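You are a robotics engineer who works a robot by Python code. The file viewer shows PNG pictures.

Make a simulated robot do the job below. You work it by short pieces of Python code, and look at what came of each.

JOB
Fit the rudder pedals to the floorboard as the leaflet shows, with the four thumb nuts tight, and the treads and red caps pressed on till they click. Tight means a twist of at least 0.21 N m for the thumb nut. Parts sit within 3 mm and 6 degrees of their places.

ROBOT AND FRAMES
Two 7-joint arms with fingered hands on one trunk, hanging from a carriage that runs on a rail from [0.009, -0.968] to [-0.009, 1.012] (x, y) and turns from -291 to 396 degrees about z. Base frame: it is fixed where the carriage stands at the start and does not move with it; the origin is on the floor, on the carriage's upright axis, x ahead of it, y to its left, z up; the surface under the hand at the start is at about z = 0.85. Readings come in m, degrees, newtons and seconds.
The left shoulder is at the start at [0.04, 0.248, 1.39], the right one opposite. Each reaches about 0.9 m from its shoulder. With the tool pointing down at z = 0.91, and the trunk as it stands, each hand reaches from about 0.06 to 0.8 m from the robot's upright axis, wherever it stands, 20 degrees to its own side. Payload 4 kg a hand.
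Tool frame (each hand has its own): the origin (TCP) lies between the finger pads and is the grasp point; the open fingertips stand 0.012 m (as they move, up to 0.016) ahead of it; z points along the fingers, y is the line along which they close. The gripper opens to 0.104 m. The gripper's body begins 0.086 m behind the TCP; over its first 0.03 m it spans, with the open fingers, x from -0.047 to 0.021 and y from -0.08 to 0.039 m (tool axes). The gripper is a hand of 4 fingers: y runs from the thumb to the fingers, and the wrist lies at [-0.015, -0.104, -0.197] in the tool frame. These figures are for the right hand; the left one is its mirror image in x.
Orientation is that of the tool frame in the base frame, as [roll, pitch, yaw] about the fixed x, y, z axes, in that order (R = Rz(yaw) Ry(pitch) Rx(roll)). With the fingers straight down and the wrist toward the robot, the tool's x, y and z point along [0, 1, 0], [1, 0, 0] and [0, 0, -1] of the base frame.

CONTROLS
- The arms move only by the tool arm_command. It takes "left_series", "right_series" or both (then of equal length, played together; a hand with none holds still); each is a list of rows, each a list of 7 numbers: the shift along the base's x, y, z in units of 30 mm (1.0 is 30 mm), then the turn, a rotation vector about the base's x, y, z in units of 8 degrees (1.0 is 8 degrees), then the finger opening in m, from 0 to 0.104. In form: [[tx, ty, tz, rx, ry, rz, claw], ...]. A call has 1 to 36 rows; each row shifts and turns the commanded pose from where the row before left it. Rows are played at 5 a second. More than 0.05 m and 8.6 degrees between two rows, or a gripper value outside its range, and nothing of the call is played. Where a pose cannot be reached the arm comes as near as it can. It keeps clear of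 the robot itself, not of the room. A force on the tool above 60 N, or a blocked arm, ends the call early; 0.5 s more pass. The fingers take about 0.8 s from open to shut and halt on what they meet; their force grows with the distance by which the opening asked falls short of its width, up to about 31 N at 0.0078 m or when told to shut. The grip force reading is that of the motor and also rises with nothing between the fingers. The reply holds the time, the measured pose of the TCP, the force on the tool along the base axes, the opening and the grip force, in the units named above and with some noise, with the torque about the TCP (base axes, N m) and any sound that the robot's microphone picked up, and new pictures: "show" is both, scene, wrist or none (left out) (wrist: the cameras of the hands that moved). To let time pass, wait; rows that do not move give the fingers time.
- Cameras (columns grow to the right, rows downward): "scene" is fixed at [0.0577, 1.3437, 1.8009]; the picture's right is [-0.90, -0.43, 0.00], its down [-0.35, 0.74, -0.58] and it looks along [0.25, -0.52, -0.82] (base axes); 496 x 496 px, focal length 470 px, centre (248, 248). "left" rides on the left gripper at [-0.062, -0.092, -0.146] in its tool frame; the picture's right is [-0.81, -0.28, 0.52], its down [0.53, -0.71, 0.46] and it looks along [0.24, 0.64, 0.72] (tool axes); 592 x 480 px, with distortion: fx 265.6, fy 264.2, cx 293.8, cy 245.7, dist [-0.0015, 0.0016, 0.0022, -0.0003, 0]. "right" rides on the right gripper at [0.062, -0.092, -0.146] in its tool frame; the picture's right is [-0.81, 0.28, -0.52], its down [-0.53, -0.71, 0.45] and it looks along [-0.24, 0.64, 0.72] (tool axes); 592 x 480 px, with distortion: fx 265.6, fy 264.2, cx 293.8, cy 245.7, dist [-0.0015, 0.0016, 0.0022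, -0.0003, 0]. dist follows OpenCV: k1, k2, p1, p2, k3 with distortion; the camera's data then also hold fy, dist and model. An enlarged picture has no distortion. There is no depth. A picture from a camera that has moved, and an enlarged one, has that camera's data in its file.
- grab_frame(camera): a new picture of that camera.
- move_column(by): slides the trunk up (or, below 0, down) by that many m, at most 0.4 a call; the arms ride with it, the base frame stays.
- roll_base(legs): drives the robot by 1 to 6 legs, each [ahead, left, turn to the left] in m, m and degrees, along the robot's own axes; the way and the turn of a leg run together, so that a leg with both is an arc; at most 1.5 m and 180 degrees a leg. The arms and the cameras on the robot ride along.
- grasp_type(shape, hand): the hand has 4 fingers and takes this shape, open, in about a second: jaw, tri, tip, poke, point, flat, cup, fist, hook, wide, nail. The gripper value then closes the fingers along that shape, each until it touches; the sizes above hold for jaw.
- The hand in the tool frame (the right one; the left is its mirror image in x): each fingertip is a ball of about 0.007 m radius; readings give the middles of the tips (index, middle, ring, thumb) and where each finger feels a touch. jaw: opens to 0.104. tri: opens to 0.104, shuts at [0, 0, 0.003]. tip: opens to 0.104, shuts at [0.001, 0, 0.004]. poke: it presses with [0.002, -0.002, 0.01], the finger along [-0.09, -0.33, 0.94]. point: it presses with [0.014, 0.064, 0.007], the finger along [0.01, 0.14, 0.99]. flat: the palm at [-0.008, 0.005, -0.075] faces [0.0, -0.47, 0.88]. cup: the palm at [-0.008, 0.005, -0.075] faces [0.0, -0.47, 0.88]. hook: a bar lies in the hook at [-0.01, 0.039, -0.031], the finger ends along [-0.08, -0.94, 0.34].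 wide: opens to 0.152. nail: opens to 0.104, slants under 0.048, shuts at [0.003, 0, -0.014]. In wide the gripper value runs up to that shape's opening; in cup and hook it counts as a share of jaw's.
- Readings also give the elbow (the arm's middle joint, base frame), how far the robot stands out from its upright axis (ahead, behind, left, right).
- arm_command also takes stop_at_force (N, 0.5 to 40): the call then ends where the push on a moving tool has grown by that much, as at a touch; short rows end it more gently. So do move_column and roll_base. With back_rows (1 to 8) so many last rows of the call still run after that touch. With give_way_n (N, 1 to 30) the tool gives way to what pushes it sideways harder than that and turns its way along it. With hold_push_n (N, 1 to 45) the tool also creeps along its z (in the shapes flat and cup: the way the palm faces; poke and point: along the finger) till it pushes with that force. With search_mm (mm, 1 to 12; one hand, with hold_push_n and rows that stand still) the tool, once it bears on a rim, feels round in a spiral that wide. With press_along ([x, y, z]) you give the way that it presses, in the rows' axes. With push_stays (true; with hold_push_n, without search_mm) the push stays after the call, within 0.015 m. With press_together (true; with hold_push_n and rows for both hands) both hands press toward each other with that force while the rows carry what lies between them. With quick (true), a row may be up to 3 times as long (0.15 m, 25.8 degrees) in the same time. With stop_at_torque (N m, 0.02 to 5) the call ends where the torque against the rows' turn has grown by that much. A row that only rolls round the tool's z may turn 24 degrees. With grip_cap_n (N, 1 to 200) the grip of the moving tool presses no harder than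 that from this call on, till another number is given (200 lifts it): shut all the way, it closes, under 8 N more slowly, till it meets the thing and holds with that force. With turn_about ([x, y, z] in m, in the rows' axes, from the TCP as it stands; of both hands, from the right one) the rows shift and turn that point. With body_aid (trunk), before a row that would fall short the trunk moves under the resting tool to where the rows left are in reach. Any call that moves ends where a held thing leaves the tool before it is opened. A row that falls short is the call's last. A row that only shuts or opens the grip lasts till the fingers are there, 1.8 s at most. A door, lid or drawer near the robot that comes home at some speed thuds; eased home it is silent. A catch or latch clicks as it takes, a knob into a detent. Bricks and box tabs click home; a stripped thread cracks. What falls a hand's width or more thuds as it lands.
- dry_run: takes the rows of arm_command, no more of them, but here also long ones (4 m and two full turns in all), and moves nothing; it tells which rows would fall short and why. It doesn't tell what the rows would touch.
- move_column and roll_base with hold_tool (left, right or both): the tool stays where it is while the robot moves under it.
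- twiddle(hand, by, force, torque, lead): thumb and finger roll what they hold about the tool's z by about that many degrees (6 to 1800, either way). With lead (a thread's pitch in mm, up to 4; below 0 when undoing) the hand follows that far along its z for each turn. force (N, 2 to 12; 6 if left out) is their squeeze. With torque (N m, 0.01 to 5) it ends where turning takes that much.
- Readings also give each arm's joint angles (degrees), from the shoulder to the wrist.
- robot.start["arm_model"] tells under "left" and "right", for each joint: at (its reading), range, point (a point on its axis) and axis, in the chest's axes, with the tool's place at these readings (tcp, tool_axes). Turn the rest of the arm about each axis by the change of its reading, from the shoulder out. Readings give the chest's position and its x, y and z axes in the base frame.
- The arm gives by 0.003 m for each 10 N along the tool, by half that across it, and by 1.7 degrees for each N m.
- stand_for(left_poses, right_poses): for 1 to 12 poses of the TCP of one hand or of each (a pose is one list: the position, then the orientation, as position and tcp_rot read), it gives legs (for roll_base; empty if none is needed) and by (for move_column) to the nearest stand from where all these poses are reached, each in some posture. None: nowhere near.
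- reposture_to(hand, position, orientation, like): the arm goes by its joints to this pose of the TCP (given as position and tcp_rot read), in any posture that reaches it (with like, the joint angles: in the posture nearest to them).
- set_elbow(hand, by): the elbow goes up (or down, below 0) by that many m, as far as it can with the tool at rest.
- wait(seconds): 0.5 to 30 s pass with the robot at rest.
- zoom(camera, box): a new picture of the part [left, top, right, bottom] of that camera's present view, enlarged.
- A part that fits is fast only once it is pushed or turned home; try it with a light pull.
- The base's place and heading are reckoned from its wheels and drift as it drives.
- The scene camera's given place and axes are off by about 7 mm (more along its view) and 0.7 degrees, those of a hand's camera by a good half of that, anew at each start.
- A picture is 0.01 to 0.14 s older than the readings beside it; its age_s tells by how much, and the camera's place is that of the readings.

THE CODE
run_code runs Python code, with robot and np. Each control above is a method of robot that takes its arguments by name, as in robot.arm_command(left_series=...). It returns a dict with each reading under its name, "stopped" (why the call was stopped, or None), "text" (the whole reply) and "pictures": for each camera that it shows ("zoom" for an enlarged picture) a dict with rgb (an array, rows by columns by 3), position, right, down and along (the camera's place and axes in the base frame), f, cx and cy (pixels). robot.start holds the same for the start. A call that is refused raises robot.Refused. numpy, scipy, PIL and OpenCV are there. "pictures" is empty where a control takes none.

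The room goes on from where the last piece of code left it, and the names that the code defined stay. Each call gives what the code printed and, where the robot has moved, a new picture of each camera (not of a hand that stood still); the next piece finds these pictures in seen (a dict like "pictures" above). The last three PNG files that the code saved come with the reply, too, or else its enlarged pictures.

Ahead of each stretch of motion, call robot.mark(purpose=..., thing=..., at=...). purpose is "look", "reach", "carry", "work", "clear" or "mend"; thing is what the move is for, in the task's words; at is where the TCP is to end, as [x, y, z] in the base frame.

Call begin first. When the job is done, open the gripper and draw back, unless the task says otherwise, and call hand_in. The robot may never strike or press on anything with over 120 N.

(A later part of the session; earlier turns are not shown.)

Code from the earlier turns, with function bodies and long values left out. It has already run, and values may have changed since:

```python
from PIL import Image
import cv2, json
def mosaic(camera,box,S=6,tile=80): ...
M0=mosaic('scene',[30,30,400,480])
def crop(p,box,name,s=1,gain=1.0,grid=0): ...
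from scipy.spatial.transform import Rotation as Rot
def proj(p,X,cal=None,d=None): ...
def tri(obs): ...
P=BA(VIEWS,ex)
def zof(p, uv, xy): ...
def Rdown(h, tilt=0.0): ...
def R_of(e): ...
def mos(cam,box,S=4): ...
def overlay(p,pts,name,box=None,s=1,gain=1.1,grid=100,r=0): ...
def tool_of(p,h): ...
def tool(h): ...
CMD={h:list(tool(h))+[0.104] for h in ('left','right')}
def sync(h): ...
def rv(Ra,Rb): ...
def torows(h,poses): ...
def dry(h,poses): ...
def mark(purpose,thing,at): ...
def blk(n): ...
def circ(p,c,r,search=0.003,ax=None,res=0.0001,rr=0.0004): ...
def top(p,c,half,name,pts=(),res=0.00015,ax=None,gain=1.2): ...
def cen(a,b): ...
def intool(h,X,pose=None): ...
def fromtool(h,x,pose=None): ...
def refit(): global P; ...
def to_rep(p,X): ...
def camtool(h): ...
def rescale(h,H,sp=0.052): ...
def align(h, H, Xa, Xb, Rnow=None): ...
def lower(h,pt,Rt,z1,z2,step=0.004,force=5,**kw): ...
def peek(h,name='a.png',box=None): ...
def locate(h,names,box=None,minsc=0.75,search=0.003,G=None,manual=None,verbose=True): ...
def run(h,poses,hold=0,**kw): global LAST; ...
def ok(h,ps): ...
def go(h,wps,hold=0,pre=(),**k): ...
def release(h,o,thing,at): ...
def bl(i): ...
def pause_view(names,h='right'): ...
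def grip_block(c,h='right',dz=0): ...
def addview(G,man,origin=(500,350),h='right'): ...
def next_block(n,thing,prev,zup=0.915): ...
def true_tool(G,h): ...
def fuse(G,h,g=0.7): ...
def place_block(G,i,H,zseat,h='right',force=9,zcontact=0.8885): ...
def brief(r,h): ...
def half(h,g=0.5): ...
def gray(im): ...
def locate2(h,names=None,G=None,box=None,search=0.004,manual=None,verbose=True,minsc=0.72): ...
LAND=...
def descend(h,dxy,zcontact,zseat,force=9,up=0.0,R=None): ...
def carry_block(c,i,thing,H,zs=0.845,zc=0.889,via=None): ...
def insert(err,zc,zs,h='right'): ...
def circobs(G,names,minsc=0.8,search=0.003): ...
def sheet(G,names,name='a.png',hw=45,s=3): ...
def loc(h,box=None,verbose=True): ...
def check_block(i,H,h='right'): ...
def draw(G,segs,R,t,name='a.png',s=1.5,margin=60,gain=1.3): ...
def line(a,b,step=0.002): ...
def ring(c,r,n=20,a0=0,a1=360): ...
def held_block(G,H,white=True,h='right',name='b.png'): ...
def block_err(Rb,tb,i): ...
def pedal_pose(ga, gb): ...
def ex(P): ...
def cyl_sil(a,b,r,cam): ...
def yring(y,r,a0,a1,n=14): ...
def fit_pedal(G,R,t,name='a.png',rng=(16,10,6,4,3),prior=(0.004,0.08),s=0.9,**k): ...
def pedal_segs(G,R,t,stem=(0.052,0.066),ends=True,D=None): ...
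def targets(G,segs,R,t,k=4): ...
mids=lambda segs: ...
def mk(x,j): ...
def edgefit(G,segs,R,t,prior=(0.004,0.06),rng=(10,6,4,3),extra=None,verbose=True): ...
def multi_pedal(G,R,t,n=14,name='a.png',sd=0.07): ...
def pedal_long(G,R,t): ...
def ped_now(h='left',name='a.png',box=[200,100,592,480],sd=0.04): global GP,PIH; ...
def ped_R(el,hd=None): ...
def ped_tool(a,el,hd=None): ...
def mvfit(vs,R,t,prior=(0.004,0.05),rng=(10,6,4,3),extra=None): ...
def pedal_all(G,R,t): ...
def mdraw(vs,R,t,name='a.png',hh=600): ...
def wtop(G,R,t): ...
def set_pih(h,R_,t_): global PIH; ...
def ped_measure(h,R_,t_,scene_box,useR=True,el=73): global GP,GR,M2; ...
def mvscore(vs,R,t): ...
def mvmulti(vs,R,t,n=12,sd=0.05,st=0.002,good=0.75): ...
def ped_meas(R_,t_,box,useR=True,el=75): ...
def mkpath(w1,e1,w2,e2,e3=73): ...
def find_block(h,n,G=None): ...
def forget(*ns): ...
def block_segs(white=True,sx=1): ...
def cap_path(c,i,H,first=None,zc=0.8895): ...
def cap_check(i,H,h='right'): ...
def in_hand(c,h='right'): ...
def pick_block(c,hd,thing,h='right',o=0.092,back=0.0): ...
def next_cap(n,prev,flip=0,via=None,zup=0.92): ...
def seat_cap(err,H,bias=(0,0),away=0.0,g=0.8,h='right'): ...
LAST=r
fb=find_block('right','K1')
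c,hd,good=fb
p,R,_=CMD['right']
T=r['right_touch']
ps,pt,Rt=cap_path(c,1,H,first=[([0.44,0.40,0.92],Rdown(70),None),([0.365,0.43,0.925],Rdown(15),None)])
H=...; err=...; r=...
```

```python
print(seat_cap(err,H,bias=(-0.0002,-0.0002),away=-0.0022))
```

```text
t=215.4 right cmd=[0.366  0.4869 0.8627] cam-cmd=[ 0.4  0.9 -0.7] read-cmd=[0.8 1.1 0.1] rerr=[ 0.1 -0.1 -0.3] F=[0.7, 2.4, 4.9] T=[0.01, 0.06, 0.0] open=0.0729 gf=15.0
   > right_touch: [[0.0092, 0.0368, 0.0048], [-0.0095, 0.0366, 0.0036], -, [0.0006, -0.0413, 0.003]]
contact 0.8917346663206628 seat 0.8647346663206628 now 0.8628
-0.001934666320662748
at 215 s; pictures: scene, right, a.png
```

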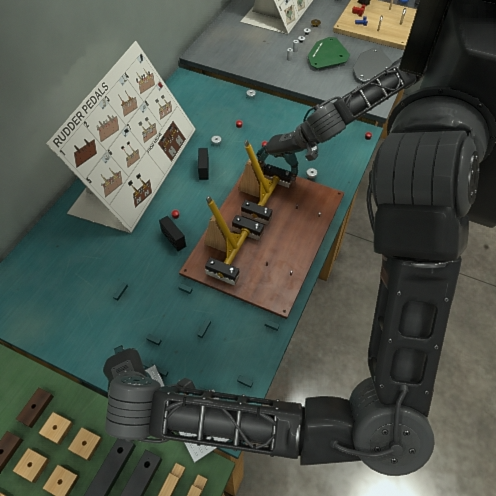

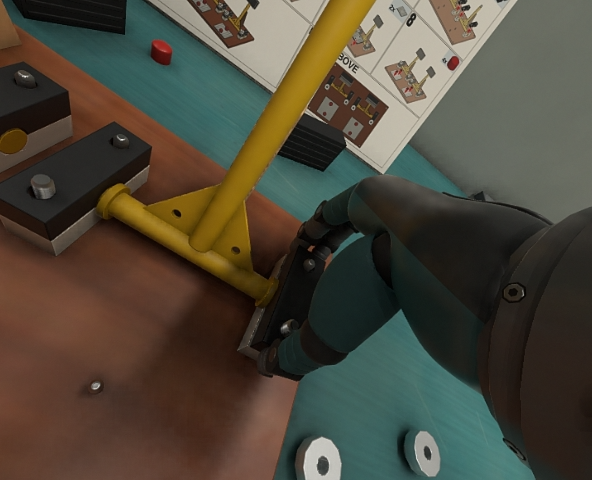

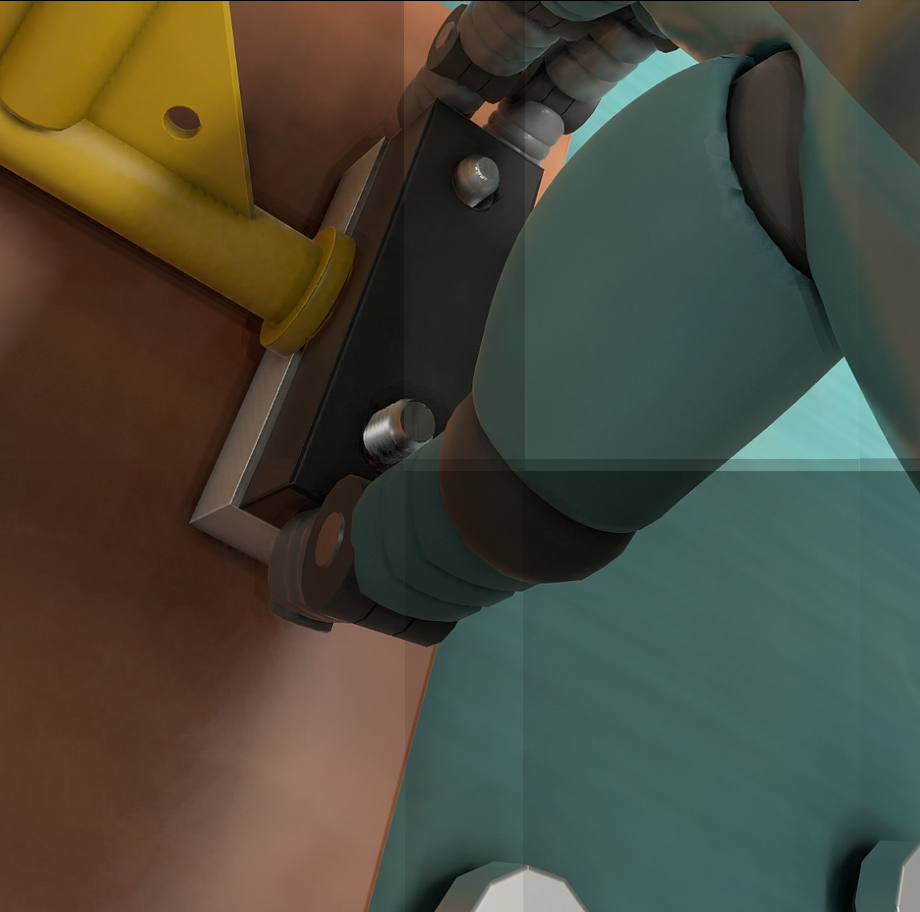

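```python
ZN=P['N4'][2];print(ZN)
p=CMD['right'][0].copy()
release('right',0.092,'black bearing cap',[p[0],p[1],0.90]);half('right',0.8)
c=P['N4'];mark('reach','thumb nut',[c[0],c[1],0.834])
r=go('right',[([p[0],p[1],0.905],None,None),([c[0]+0.005,c[1]+0.005,0.905],Rdown(0),None),([c[0],c[1],0.868],None,None)],blend=0.03)
r=robot.grasp_type(shape='tip',hand='right');LAST=r;CMD['right'][2]=r['right_opening'];print(r['right_fingertips'],r['right_opening'])
def nut_segs(phi=0):
    a=np.radians(np.arange(13)*30+phi);V=np.stack([0.015*np.cos(a),0.015*np.sin(a),0*a],1)
    return [line(V[i]*.85+V[i+1]*.15,V[i]*.15+V[i+1]*.85,0.002) for i in range(12)]
G=mos('right',[170,230,360,420]);q=circ(G,P['N4'],0.0044,0.005,rr=0.0003);q2=circ(G,q[0],0.0146,0.002,rr=0.0005);print(q,q2)
top(G,q[0],0.03,'a.png',[q[:2],q2[:2]],res=0.0001)
```

```text
0.83515917494954
t=217.4 right cmd=[0.366  0.4869 0.8627] cam-cmd=[-0.1  1.  -1.1] read-cmd=[ 0.7  0.9 -0.1] rerr=[ 0.   0.  -0.2] F=[1.4, 1.5, 0.0] T=[0.03, 0.03, -0.01] open=0.0916 gf=0.1
   > right_mean force: [-0.16, 0.52, 0.28]
t=219.3 right cmd=[0.288  0.4206 0.868 ] cam-cmd=[-0.9 -2.6 -0.2] read-cmd=[-0.2 -3.5 -0.9] rerr=[ 0.1 -0.2  0.1] F=[-0.6, -0.2, -0.7] T=[0.05, -0.01, -0.05] open=0.0915 gf=0.0
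[[0.0, 0.0563, 0.0034], [-0.0086, -0.0037, -0.0419], [-0.025, -0.007, -0.0564], [-0.0002, -0.0604, 0.0019]] 0.0967
(array([0.2882, 0.4199, 0.8352]), 0.0044, 0.72) (array([0.2881, 0.42  , 0.8352]), 0.0148, 0.76)
at 222 s; pictures: scene, right, a.png
```

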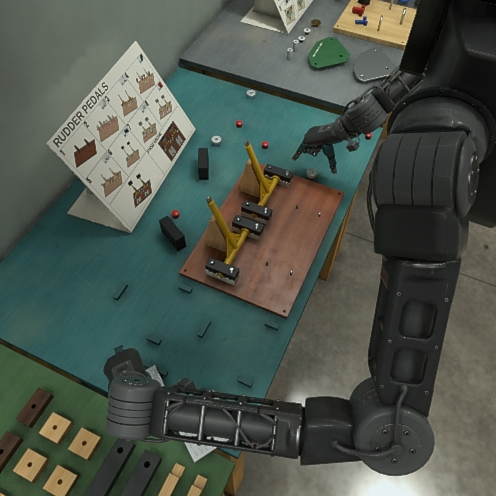

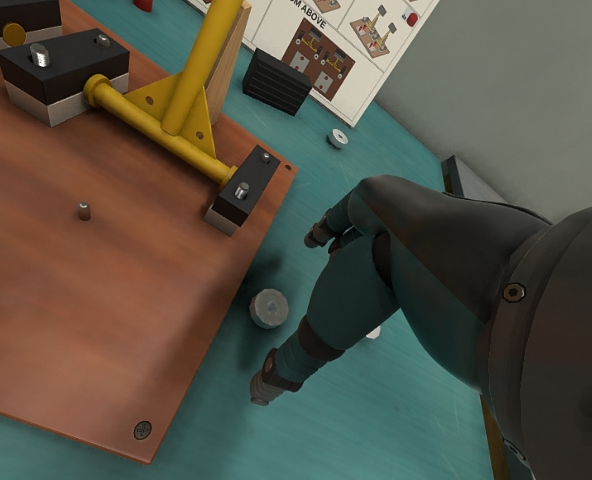

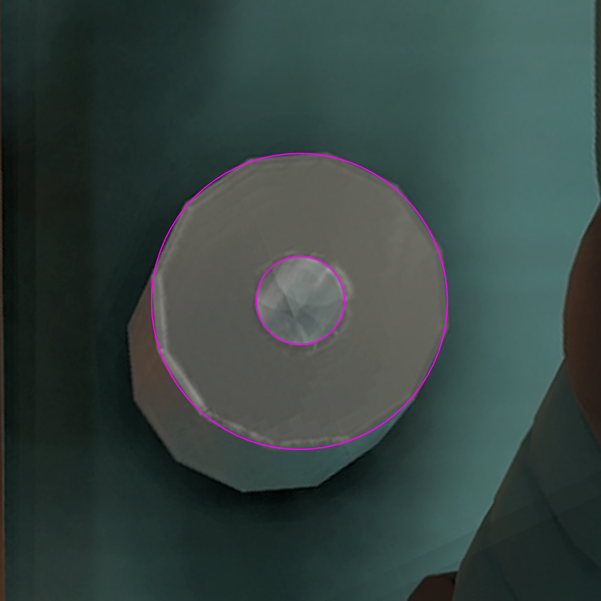

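```python
def nut_fit(G,c,search=0.004,name='a.png',ax=None,Rn=None):
    q=circ(G,c,0.0147,search,rr=0.0003,ax=ax)
    Rn=np.eye(3) if Rn is None else Rn;best=None
    for phi in range(0,30,2):
        sg=nut_segs(phi);tg,nr,w=targets(G,sg,Rn,q[0],3);e=((proj(G,mids(sg)@Rn.T+q[0])-tg)*nr).sum(1);s=(w*np.exp(-e**2/2)).mean()
        if best is None or s>best[0]: best=(s,phi)
    h_=circ(G,q[0],0.0044,0.0012,rr=0.0002,ax=ax)
    print('nut',q,'hole off',np.round((h_[0]-q[0])*1000,1),h_[2],'phi',best)
    if name: top(G,q[0],0.025,name,[q[:2],h_[:2]],res=0.00012,ax=ax)
    return q[0],(best[1]+15+10)%30-10,q[2]
def pick_nut(c,hd,h='right'):
    half(h,0.7);mark('reach','thumb nut',[c[0],c[1],0.834])
    z0=CMD[h][0][2]
    r=go(h,[([c[0],c[1],z0-0.012],Rdown(hd),0.055),([c[0],c[1],0.834],None,0.048)],v=0.015,blend=0.01)
    if r['stopped'] or abs(r[h+'_force'][2])>5: raise RuntimeError('touch')
    G=mos(h,[230,230,345,345]);q=circ(G,np.r_[c[:2],ZN],0.0147,0.004,rr=0.0003);off=intool(h,q[0],tool_of(G,h));print('before grip',off*1000,q[2])
    return off
c,hd,_=nut_fit(G,P['N4']);print(hd)
off=pick_nut(c,hd)
if abs(off[0])<0.002:
    p,R,_=CMD['right'];r=run('right',[(p,R,0.0)]*2,grip_cap_n=10);print(r['right_fingertips'])
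G=peek('right')
```

```text
nut (array([0.2881, 0.42  , 0.8352]), 0.0148, 0.76) hole off [ 0.1 -0.1  0. ] 0.62 phi (np.float64(0.8702060102717771), 20)
5
t=226.0 right cmd=[0.2881 0.42   0.834 ] cam-cmd=[0.6 1.2 0.2] read-cmd=[ 0.1  1.4 -1.2] rerr=[-0.   0.1 -0.3] F=[-0.2, 0.4, -0.5] T=[0.04, 0.0, 0.01] open=0.0436 gf=0.0
before grip [-0.3918  1.2574 -0.9127] 0.62
t=227.7 right cmd=[0.2881 0.42   0.834 ] cam-cmd=[0.5 0.8 0.2] read-cmd=[ 0.1  1.  -1.3] rerr=[-0.1  0.1 -0.3] F=[0.4, 0.3, 0.0] T=[0.01, -0.02, 0.01] open=0.0263 gf=10.2
   > right_mean force: [0.01, -0.11, 0.2]
   > right_touch: [[0.0013, 0.0146, 0.0044], -, -, [-0.0006, -0.017, 0.0029]]
[[-0.0004, 0.0181, 0.0038], [-0.0098, -0.0029, -0.0531], [-0.0257, -0.0076, -0.0618], [0.0013, -0.0223, 0.0021]]
at 228 s; pictures: scene, right, a.png
```

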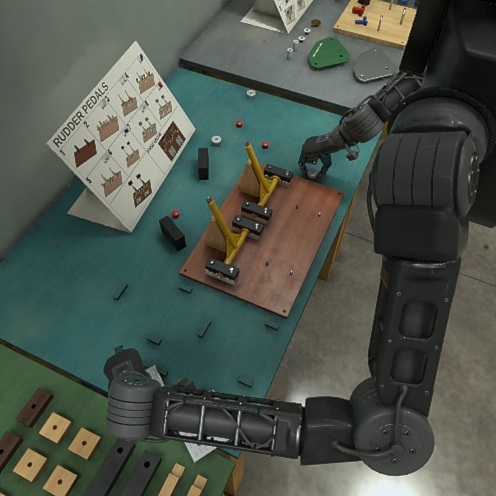

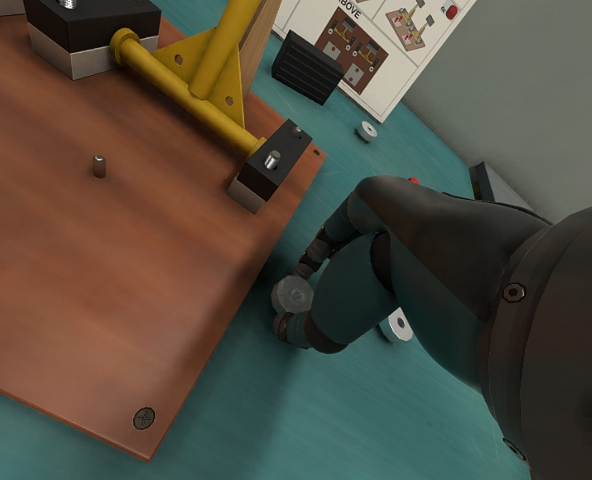

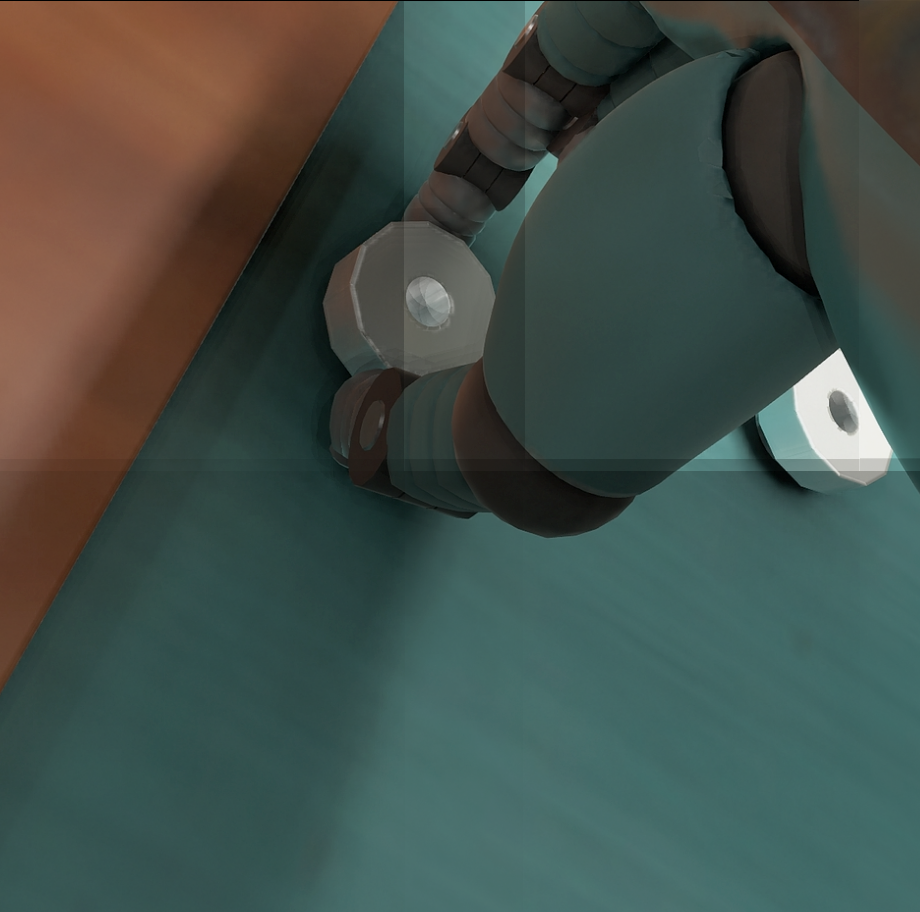

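```python
def nut_in_hand(n0,h='right',name='b.png'):
    G=mos(h,[230,230,345,345]);pose=tool_of(G,h);X=fromtool(h,n0,pose)
    a=circ(G,X,0.0044,0.004,rr=0.0002);b=circ(G,a[0],0.0147,0.0025,rr=0.0003)
    A,B_2=intool(h,a[0],pose),intool(h,b[0],pose);print('nut in hand hole',np.round(A*1000,1),a[1:],'rim',np.round(B_2*1000,1),b[1:])
    top(G,a[0],0.022,name,[a[:2],b[:2]],res=0.00012,gain=1.5)
    return A if a[2]>0.55 else B_2
def carry_nut(c,i,n0,hd=10,first=None):
    h='right';half(h,0.5);S=P['S%d'%i];Rt=Rdown(hd);pt=S-Rt@n0;mark('carry','thumb nut',[pt[0],pt[1],0.885])
    zc=S[2]+0.016+n0[2]
    wp=[([c[0],c[1],0.89],None,None)]+(first or [])
    if i>1: wp+=[([0.298,pt[1]-0.02,0.92],Rt,None)]
    wp+=[([pt[0],pt[1],0.92],Rt,None),([pt[0],pt[1],zc+0.007],Rt,None)]
    r=go(h,wp,blend=0.04,acc=3);print(r['right_joint angles'])
    return nut_check(i,n0)
def nut_check(i,n0,h='right'):
    G=loc(h);n1=nut_in_hand(n0)
    err=fromtool(h,n1,true_tool(G,h))-P['S%d'%i];print('err',np.round(err*1000,1))
    overlay(G,{n:P[n] for n in LAND if n in P},'a.png',s=0.5);return n1,err
n0=nut_in_hand(intool('right',np.r_[c[:2],ZN]));forget('N4')
n1,err=carry_nut(c,4,n0)
```

```text
nut in hand hole [-0.5 -0.3 -1. ] (0.0044, 0.85) rim [-0.4 -0.4 -1. ] (0.0149, 0.48)
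t=231.4 right cmd=[0.3368 0.8323 0.8981] cam-cmd=[ 1.1 -0.7 -1.2] read-cmd=[ 1.8 -1.3 -2. ] rerr=[-0.2  0.1  0. ] F=[-0.2, 0.6, -0.3] T=[-0.05, -0.02, 0.0] open=0.0257 gf=9.7
   > right_touch: [[0.0008, 0.0146, 0.005], -, -, [-0.0007, -0.0155, 0.003]]
[19.9, -2.2, -76.7, 86.8, -15.5, -79.6, 69.5]
locate [ 0.1  0.1 -0.4  0.8 -0.5 -1. ] {'P2': (0.5, 0.95), 'P3': (0.3, 0.9), 'S3': (0.6, 0.81), 'q3': (0.4, 0.99), 'c2': (0.4, 0.97)}
nut in hand hole [-0.4 -0.5 -1. ] (0.0044, 0.68) rim [-0.4 -0.5 -1. ] (0.0148, 0.51)
err [ 1.1 -0.5 21.4]
at 231 s; pictures: scene, right, b.png, a.png
```

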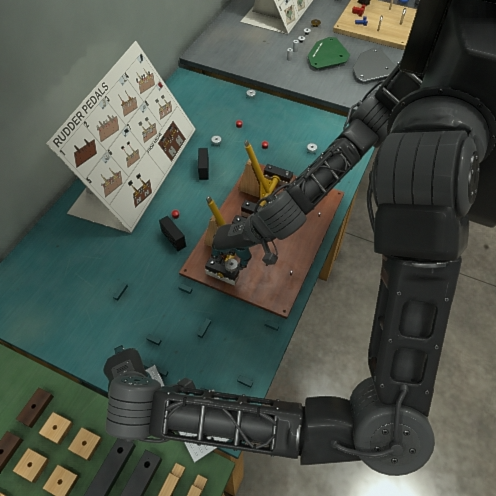

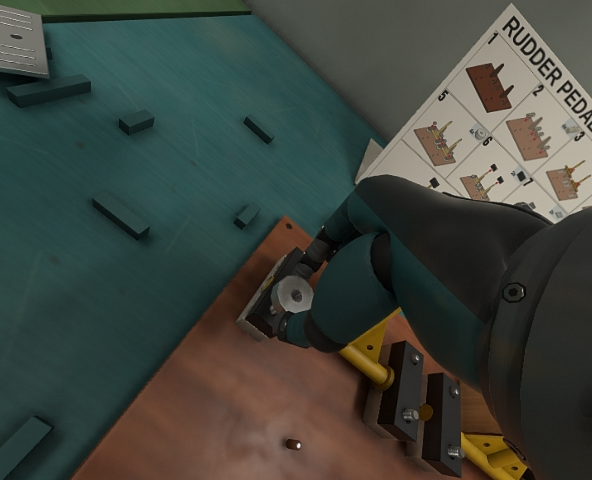

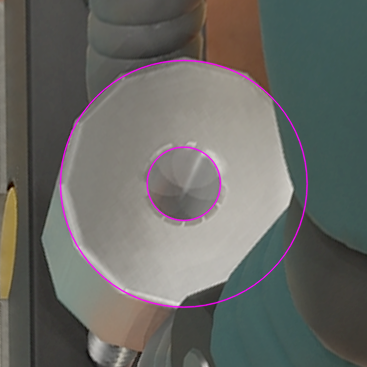

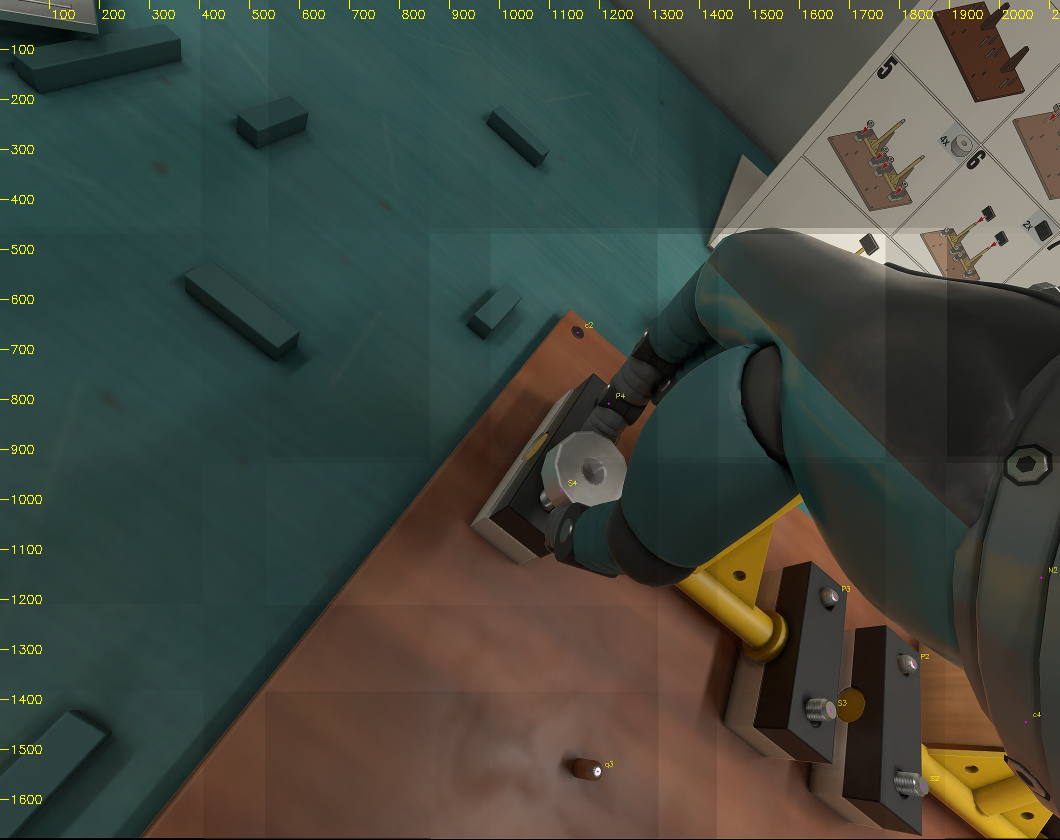

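```python
def lower_nut(err,h='right',force=3,depth=0.009):
    p0,R,o=CMD[h];q=p0[:2]-err[:2]*0.85;zc=p0[2]-(err[2]-0.016)
    zz=np.arange(p0[2]-0.001,zc-depth,-0.0012)
    r=run(h,[(np.r_[q,z],R,o) for z in zz],stop_at_force=force);print('first contact expected',zc,'now',CMD[h][0][2]);return zc
zc=lower_nut(err)
n2,err2=nut_check(4,n1)
M4=mosaic('scene',[205,240,255,290]);crop(M4,[0,0,300,300],'a.png',2.5,1.3)
```

```text
t=234.1 right cmd=[0.3359 0.8327 0.8861] cam-cmd=[ 1.5 -0.1 -0. ] read-cmd=[ 1.5 -0.7  0.4] rerr=[-0.1  0.1 -0. ] F=[1.0, 0.2, 0.6] T=[0.01, -0.01, 0.01] open=0.026 gf=9.9
   > right_touch: [[0.0016, 0.0141, 0.0038], -, -, [-0.0016, -0.0148, 0.0018]]
   > stopped in row 11 (right hand): the force on the tool changed by as much as was asked; the commanded pose now lies on the row's line, as far along as the tool got
first contact expected 0.8927291875199105 now 0.886095226775674
locate [-0.3 -0.2 -0.2  0.4 -0.3 -0.9] {'P2': (0.5, 0.93), 'P3': (0.5, 0.86), 'S3': (0.3, 0.81), 'q3': (0.2, 0.98), 'c2': (0.4, 0.96)}
nut in hand hole [-1.   0.2 -1. ] (0.0044, 0.67) rim [-0.9  0.2 -1. ] (0.0148, 0.47)
err [ 0.9 -0.3 10.8]
at 234 s; pictures: scene, right, b.png, a.png
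```

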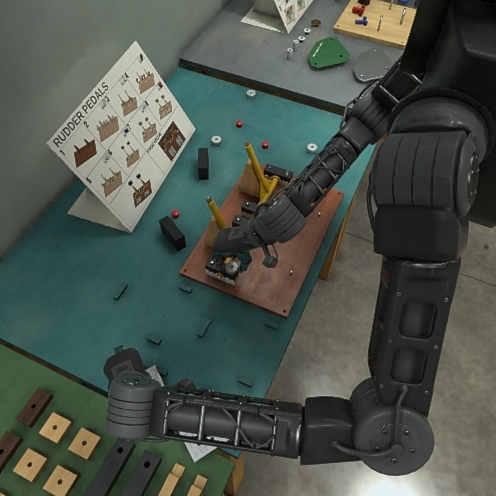

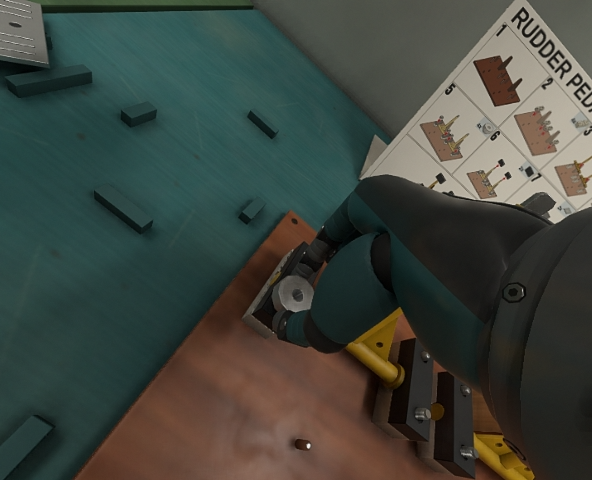

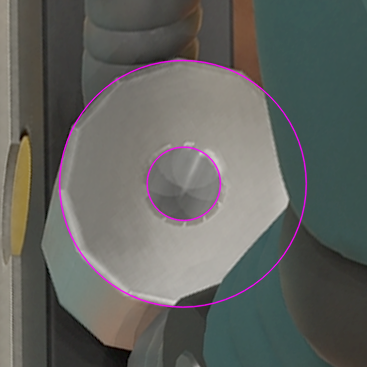

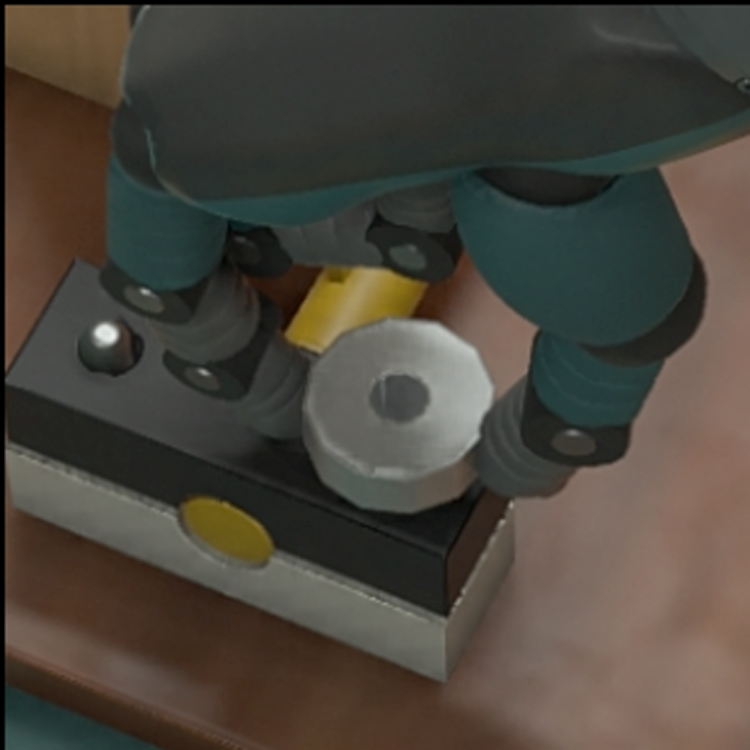

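```python
def nut_state(i,z0,name='a.png'):
    # height and angle of a nut on stud i, from scene + hand camera
    S=P['S%d'%i];u,v=proj(dict(M0,f=M0['f']/6,cx=M0['cx']/6+30,cy=M0['cy']/6+30),S);u,v=int(u),int(v)
    Ms=mosaic('scene',[u-25,v-25,u+25,v+25]);Ms['cam']='scene';out=[]
    a=circ(Ms,np.r_[S[:2],z0],0.0147,0.004,rr=0.0002)
    Gh=loc('right',verbose=False);b=circ(Gh,np.r_[S[:2],z0],0.0044,0.004,rr=0.0002)
    X=tri([(Ms,*proj(Ms,a[0])),(Gh,*proj(Gh,b[0]))])
    print('top z scene %.4f (%.2f) hand %.4f (%.2f)'%(zof(Ms,proj(Ms,a[0]),S[:2])[2],a[2],zof(Gh,proj(Gh,b[0]),S[:2])[2],b[2]),'tri',X-[S[0],S[1],0])
    A=cv2.resize(Ms['rgb'],(600,600),interpolation=cv2.INTER_CUBIC);uv=proj(Gh,np.r_[S[:2],z0]);B_2=cv2.resize(cv2.getRectSubPix(Gh['rgb'],(360,360),tuple(map(float,uv))),(600,600))
    Image.fromarray((255*(np.hstack([A,B_2])/255.)**.8).astype(np.uint8)).save(name)
def twid(by,h='right',**k):
    global LAST
    r=robot.twiddle(hand=h,by=by,**k);LAST=r;brief(r,h);sync(h);CMD[h][2]=r[h+'_opening'];print(r[h+'_tcp_rot'],r[h+'_position']);return r
nut_state(4,0.8868)
mark('work','thumb nut',CMD['right'][0]+[0,0,-0.003])
r=twid(360,force=6,torque=0.27,lead=1.25)
nut_state(4,0.886)
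```

```text
top z scene 0.8875 (0.67) hand 0.8881 (0.62) tri [0.0002 0.0001 0.8878]
t=254.6 right cmd=[0.3359 0.8327 0.8861] cam-cmd=[ 1.5 -0.7 -0.5] read-cmd=[ 0.4  0.7 -0.7] rerr=[-0.1  0.1  0. ] F=[-0.2, -0.1, 0.0] T=[-0.01, -0.01, -0.02] open=0.0329 gf=0.0
   > fingers rolled: 359.0
   > strokes: 10
[-179.8, 0.1, 100.0] [0.3363, 0.8334, 0.8854]
top z scene 0.8864 (0.71) hand 0.8861 (0.74) tri [ 0.0003 -0.0001  0.8858]
at 255 s; pictures: scene, right, a.png
```

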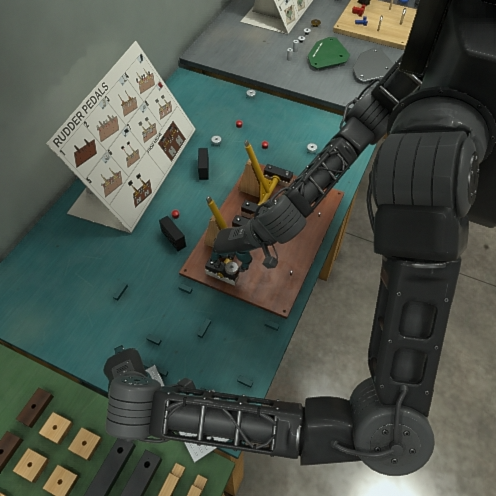

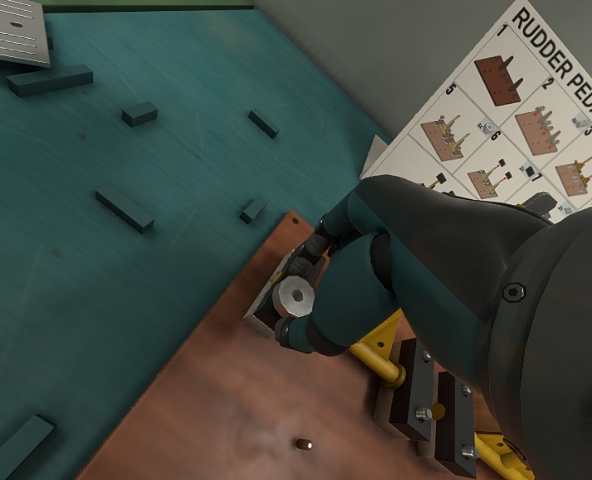

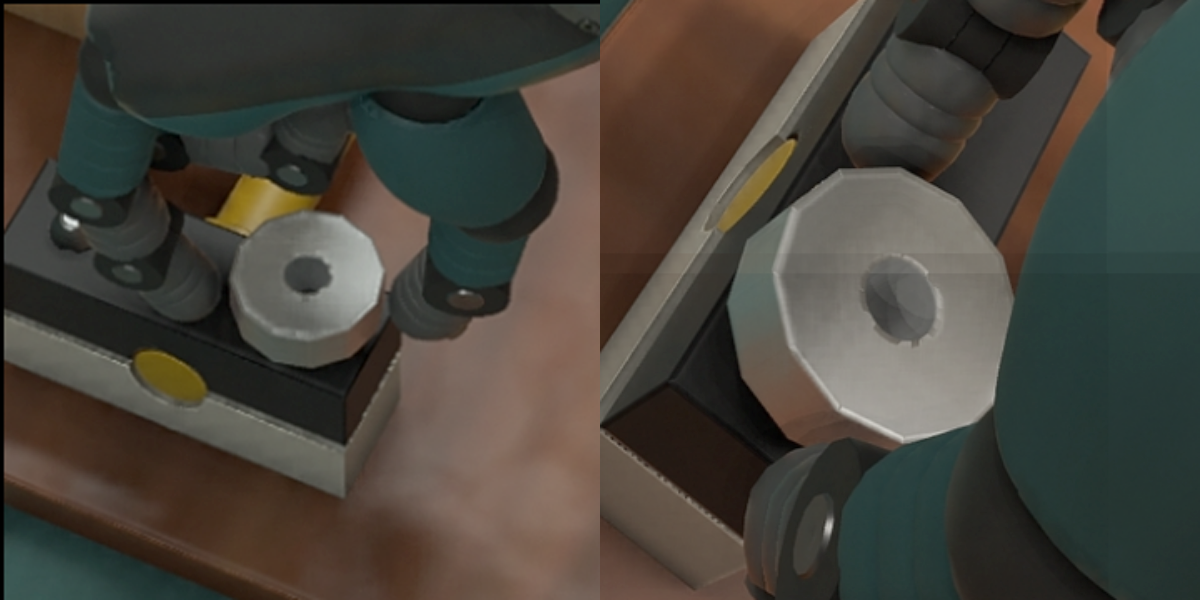

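```python
r=twid(1080,force=6,torque=0.27,lead=1.25)
nut_state(4,0.8835)
```

```text
t=324.7 right cmd=[0.3374 0.832  0.8856] cam-cmd=[ -5.1   2.5 -14.5] read-cmd=[ -6.6   1.5 -14.8] rerr=[-0.1 -0.1 72.5] F=[-0.2, 1.1, 0.3] T=[-0.01, 0.06, 0.0] open=0.0349 gf=0.0
   > right_mean force: [0.13, -0.27, 1.09]
   > fingers rolled: 947.0
   > strokes: 22
[-179.9, 0.0, 172.5] [0.3308, 0.8335, 0.8708]
top z scene 0.8831 (0.33) hand 0.8828 (0.44) tri [ 0.0001 -0.0001  0.8828]
at 325 s; pictures: scene, right, a.png
```

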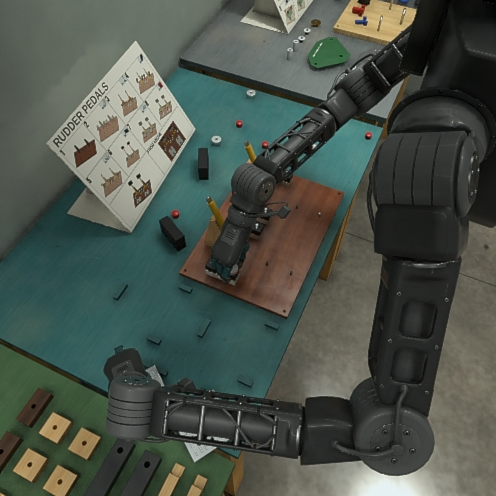

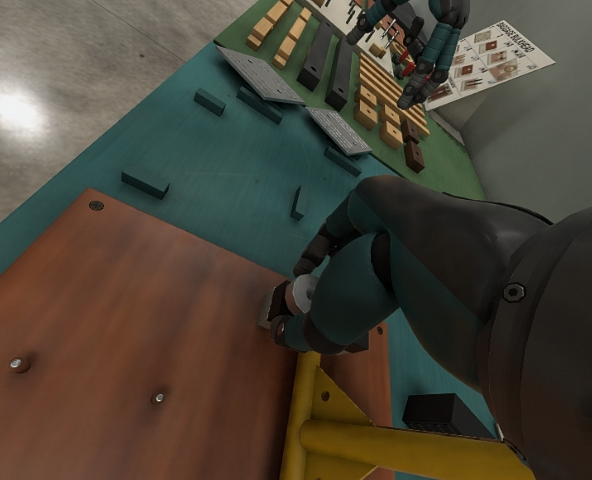

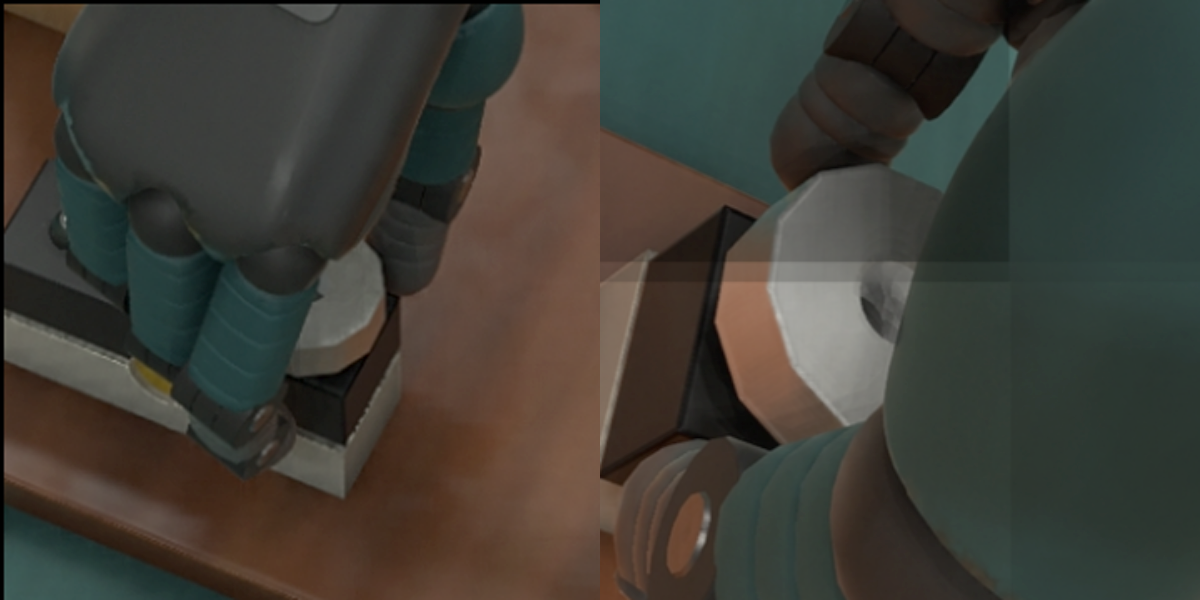

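```python
print(r['text']);print(r['stopped'])
M4=mosaic('scene',[180,150,300,300]);crop(M4,[0,0,720,900],'a.png',1.2,1.3)
```

```text
time: 324.7
left_position: [0.3604, 1.165, 0.9317]
left_tcp_rot: [-179.8, -0.1, 54.7]
left_force: [0.0, 0.1, -0.4]
left_mean force: [-0.19, 0.2, -0.03]
left_torque: [-0.01, -0.02, 0.0]
left_opening: 0.0951
left_gripper_force: 0.0
left_shape: tri
left_fingertips: [[-0.0094, 0.0563, 0.0029], [0.0081, 0.0571, 0.0043], [0.0251, -0.0069, -0.0551], [-0.0009, -0.0568, 0.0015]]
left_joint angles: [-23.6, 36.2, 26.8, 97.0, 72.5, -67.4, -59.2]
left_elbow: [-0.0423, 1.1157, 1.1633]
right_position: [0.3308, 0.8335, 0.8708]
right_tcp_rot: [-179.9, 0.0, 172.5]
right_force: [-0.2, 1.1, 0.3]
right_mean force: [0.13, -0.27, 1.09]
right_torque: [-0.01, 0.06, 0.0]
right_opening: 0.0349
right_gripper_force: 0.0
right_shape: tip
right_fingertips: [[-0.0002, 0.0229, 0.0039], [-0.0093, -0.0031, -0.0482], [-0.0247, -0.0072, -0.0553], [0.0, -0.0242, 0.003]]
right_joint angles: [31.1, 7.5, -77.3, 83.3, 40.5, -48.5, -14.0]
right_elbow: [0.2104, 0.401, 1.129]
trunk travel left (down, up): [-0.525, 0.238]
robot x, y, heading: [-0.0058, 0.6662, 0.1]
stands out: [0.441, 0.103, 0.634, 0.329]
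chest position: [-0.0062, 0.6625, 1.4031]
chest axes: [[1.0, 0.0047, 0.0], [-0.0047, 1.0, 0.0], [0.0, 0.0, 1.0]]
fingers rolled: 947.0
strokes: 22
None
at 325 s; pictures: a.png
```

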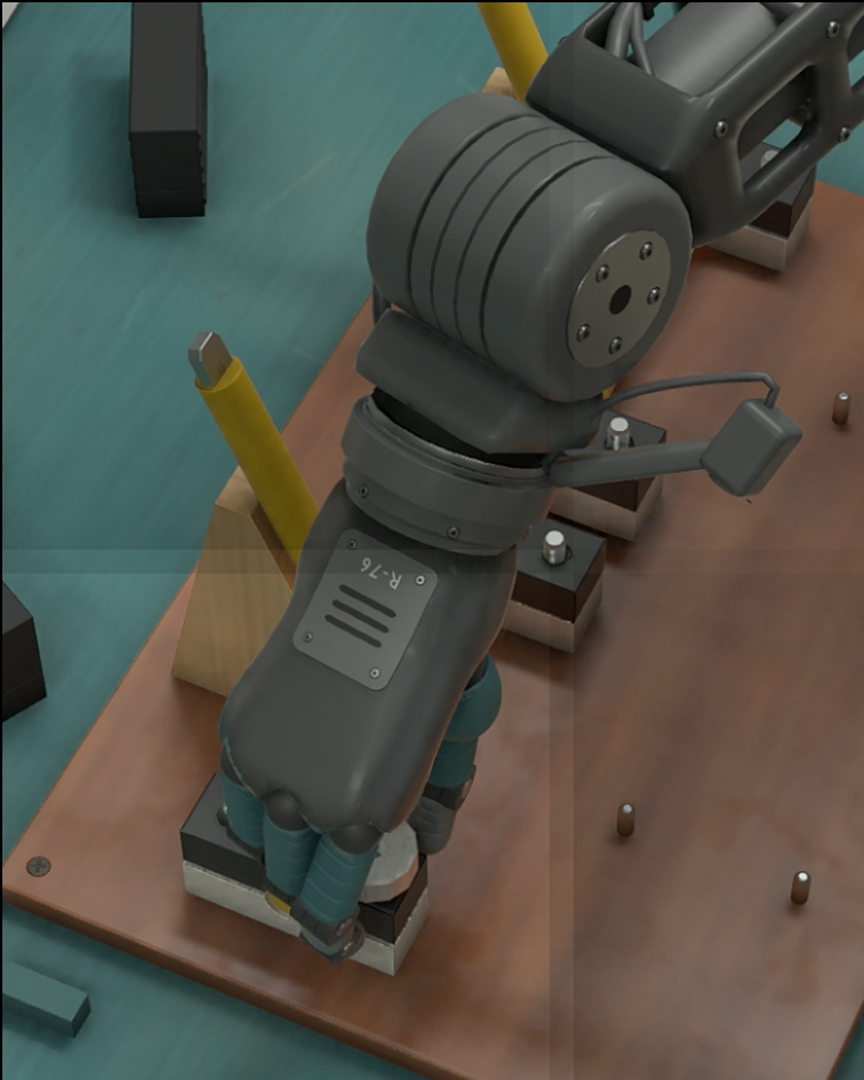

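```python
S=P['S4'];mark('mend','thumb nut',[S[0],S[1],0.882])
p,R,o=CMD['right'];half('right',0.5);p=CMD['right'][0]
r=run('right',[(p,R,0.046),(p+[0.002,0,0.005],R,0.046),(np.r_[S[:2],0.880],R,0.046),(np.r_[S[:2],0.882],R,0.046)],stop_at_force=6)
G=loc('right');c_,hdn,_=nut_fit(G,np.r_[S[:2],0.883],search=0.003);print(c_-S,hdn,intool('right',np.r_[S[:2],0.883],true_tool(G,'right')))
```

```text
t=326.1 right cmd=[0.3366 0.8317 0.882 ] cam-cmd=[-1.3 -0.4  1.1] read-cmd=[-0.8 -0.5  1.1] rerr=[0.  0.  0.1] F=[0.1, -0.1, 0.3] T=[0.03, 0.02, 0.01] open=0.0464 gf=0.0
locate [ 0.4 -0.3 -0.6 -0.2 -0.5 -3.4] {'q3': (0.2, 0.86), 'c3': (0.3, 0.0)}
nut (array([0.3367, 0.8314, 0.883 ]), 0.0146, 0.57) hole off [0.  0.1 0. ] 0.52 phi (np.float64(0.7703867403519542), 14)
[ 0.0001 -0.0003  0.0069] -1 [-0.0003  0.001  -0.0005]
at 326 s; pictures: scene, right, a.png
```

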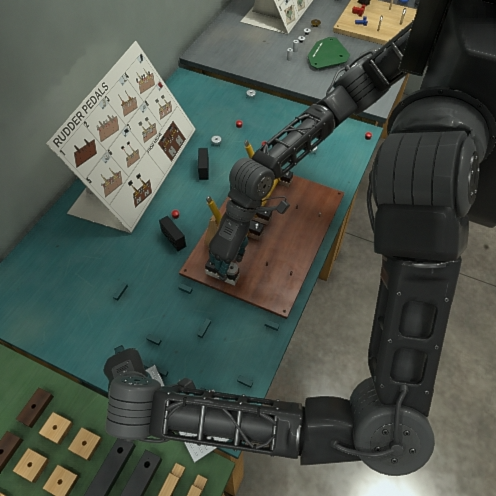

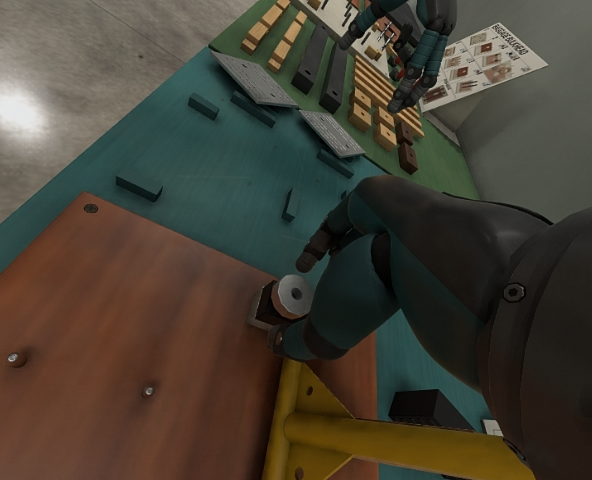

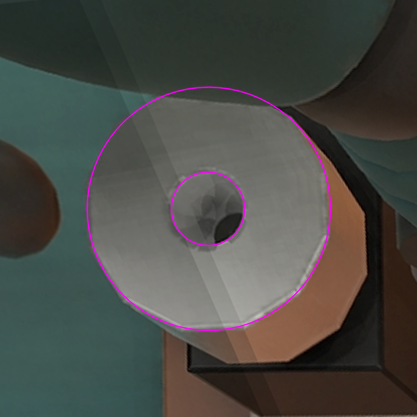

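```python
def heading(h): R=CMD[h][1];return np.degrees(np.arctan2(R[1,1],R[0,1]))
def torque_turn(h,deg=45,step=2.5,tq=0.28):
    p,R,o=CMD[h];ps=[(p,Rot.from_euler('z',-a,degrees=True).as_matrix()@R,0.0) for a in np.arange(step,deg+1e-6,step)]
    assert ok(h,ps)
    global LAST
    r=robot.arm_command(**{h+'_series':torows(h,ps)},stop_at_torque=tq);LAST=r
    Rm=R_of(r[h+'_tcp_rot']);a=np.degrees(rv(R,Rm))[2];CMD[h]=[p,Rot.from_euler('z',a,degrees=True).as_matrix()@R,0.0];brief(r,h);print('turned',a,r[h+'_fingertips']);return r
p,R,o=CMD['right'];p=p+[0.0003,0.0006,-0.0008];mark('work','thumb nut',p)
r=run('right',[(p,Rdown(88),0.04),(p,Rdown(88),0.0),(p,Rdown(88),0.0)],grip_cap_n=200);print(r['right_fingertips'])
G0=mos('right',[230,230,345,345])
r=torque_turn('right')
G=mos('right',[230,230,345,345]);nut_fit(G,np.r_[S[:2],0.883],search=0.003)
```

```text
t=328.2 right cmd=[0.3369 0.8323 0.8812] cam-cmd=[-2.6 -1.1  0.1] read-cmd=[-1.8 -0.8  0.8] rerr=[-0.2  0.2  0.1] F=[-0.3, -0.5, 0.1] T=[-0.02, 0.02, 0.07] open=0.0227 gf=31.0
   > right_mean force: [-0.37, -0.78, -0.03]
   > right_touch: [[-0.0009, 0.0143, 0.0035], -, -, [0.0004, -0.0144, 0.0023]]
[[0.0014, 0.0165, 0.0034], [-0.0078, -0.0046, -0.0537], [-0.0252, -0.0073, -0.0632], [-0.0008, -0.0187, 0.0023]]
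t=331.0 right cmd=[0.3369 0.8323 0.8812] cam-cmd=[0.5 0.4 0.8] read-cmd=[-1.5 -0.5  0.8] rerr=[0.1 0.3 0.1] F=[-1.5, -0.6, -0.3] T=[-0.01, 0.0, 0.35] open=0.0217 gf=31.4
   > right_touch: [[0.0003, 0.0143, 0.0037], -, -, [0.0014, -0.015, 0.0024]]
   > stopped in row 8 (right hand): the torque grew by the amount asked; the commanded pose is now the measured one
turned -15.699964041267647 [[0.0014, 0.0165, 0.0034], [-0.008, -0.0019, -0.0587], [-0.0255, -0.0037, -0.0654], [-0.0021, -0.0189, 0.0013]]
nut (array([0.3389, 0.8329, 0.883 ]), 0.0147, 0.42) hole off [0. 0. 0.] 0.56 phi (np.float64(0.7457111730551254), 12)
at 331 s; pictures: scene, right, a.png
```

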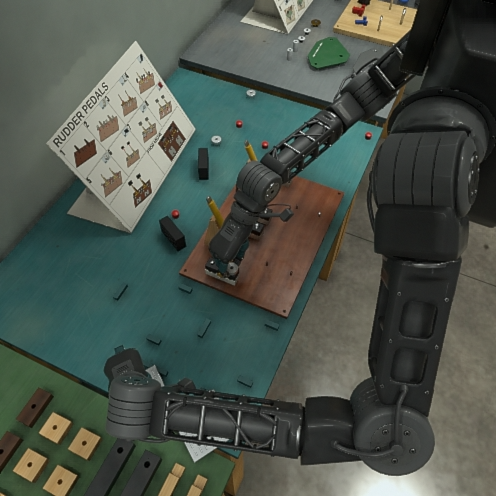

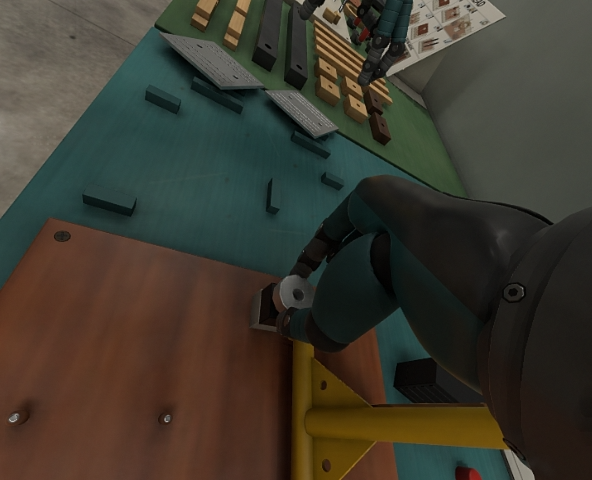

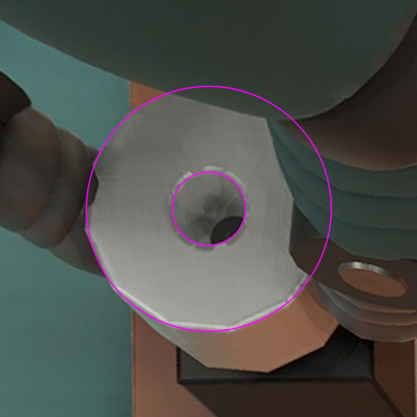

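```python
def next_nut(n,via=None,hd=15):
    h='right';p=CMD[h][0].copy()
    release(h,0.05,'thumb nut',[p[0],p[1],0.915]);half(h,0.8)
    c=P[n];mark('reach','thumb nut',[c[0],c[1],0.834])
    wp=[([p[0],p[1],0.915],None,None)]
    if p[1]>0.55: wp+=[([0.295,p[1]-0.03,0.925],Rdown((heading(h)+hd)/2),None),([0.295,0.49,0.92],Rdown(hd),None)]
    wp+=(via or [])+[([c[0],c[1],0.90],Rdown(hd),0.055),([c[0],c[1],0.866],None,None)]
    r=go(h,wp,blend=0.04,hold=1);print(r['right_joint angles'])
    G=mos(h,[170,230,360,420]);return nut_fit(G,P[n])
c,hd,sc=next_nut('N3');print(c-P['N3'],hd,sc)
```

```text
t=332.2 right cmd=[0.3369 0.8323 0.8812] cam-cmd=[-1.7  0.1 -0.2] read-cmd=[-1.4 -0.4  0.9] rerr=[ 0.1  0.2 -0.4] F=[-0.1, 0.0, 0.4] T=[-0.04, 0.01, -0.02] open=0.0508 gf=0.1
   > right_mean force: [-0.41, -0.15, 0.04]
t=336.6 right cmd=[0.3243 0.3243 0.866 ] cam-cmd=[ 1.2 -1.1 -0.5] read-cmd=[ 1.1 -1.1  2. ] rerr=[0.2 0.1 0.2] F=[-0.1, -0.8, 1.3] T=[0.02, -0.01, 0.0] open=0.0535 gf=0.0
[-15.4, 75.2, -40.2, 115.5, -1.7, -25.7, 68.1]
nut (array([0.3242, 0.325 , 0.8351]), 0.0146, 0.77) hole off [0. 0. 0.] 0.46 phi (np.float64(0.9510403760769147), 0)
[-0.0001  0.0007  0.    ] 15 0.77
at 337 s; pictures: scene, right, a.png
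```

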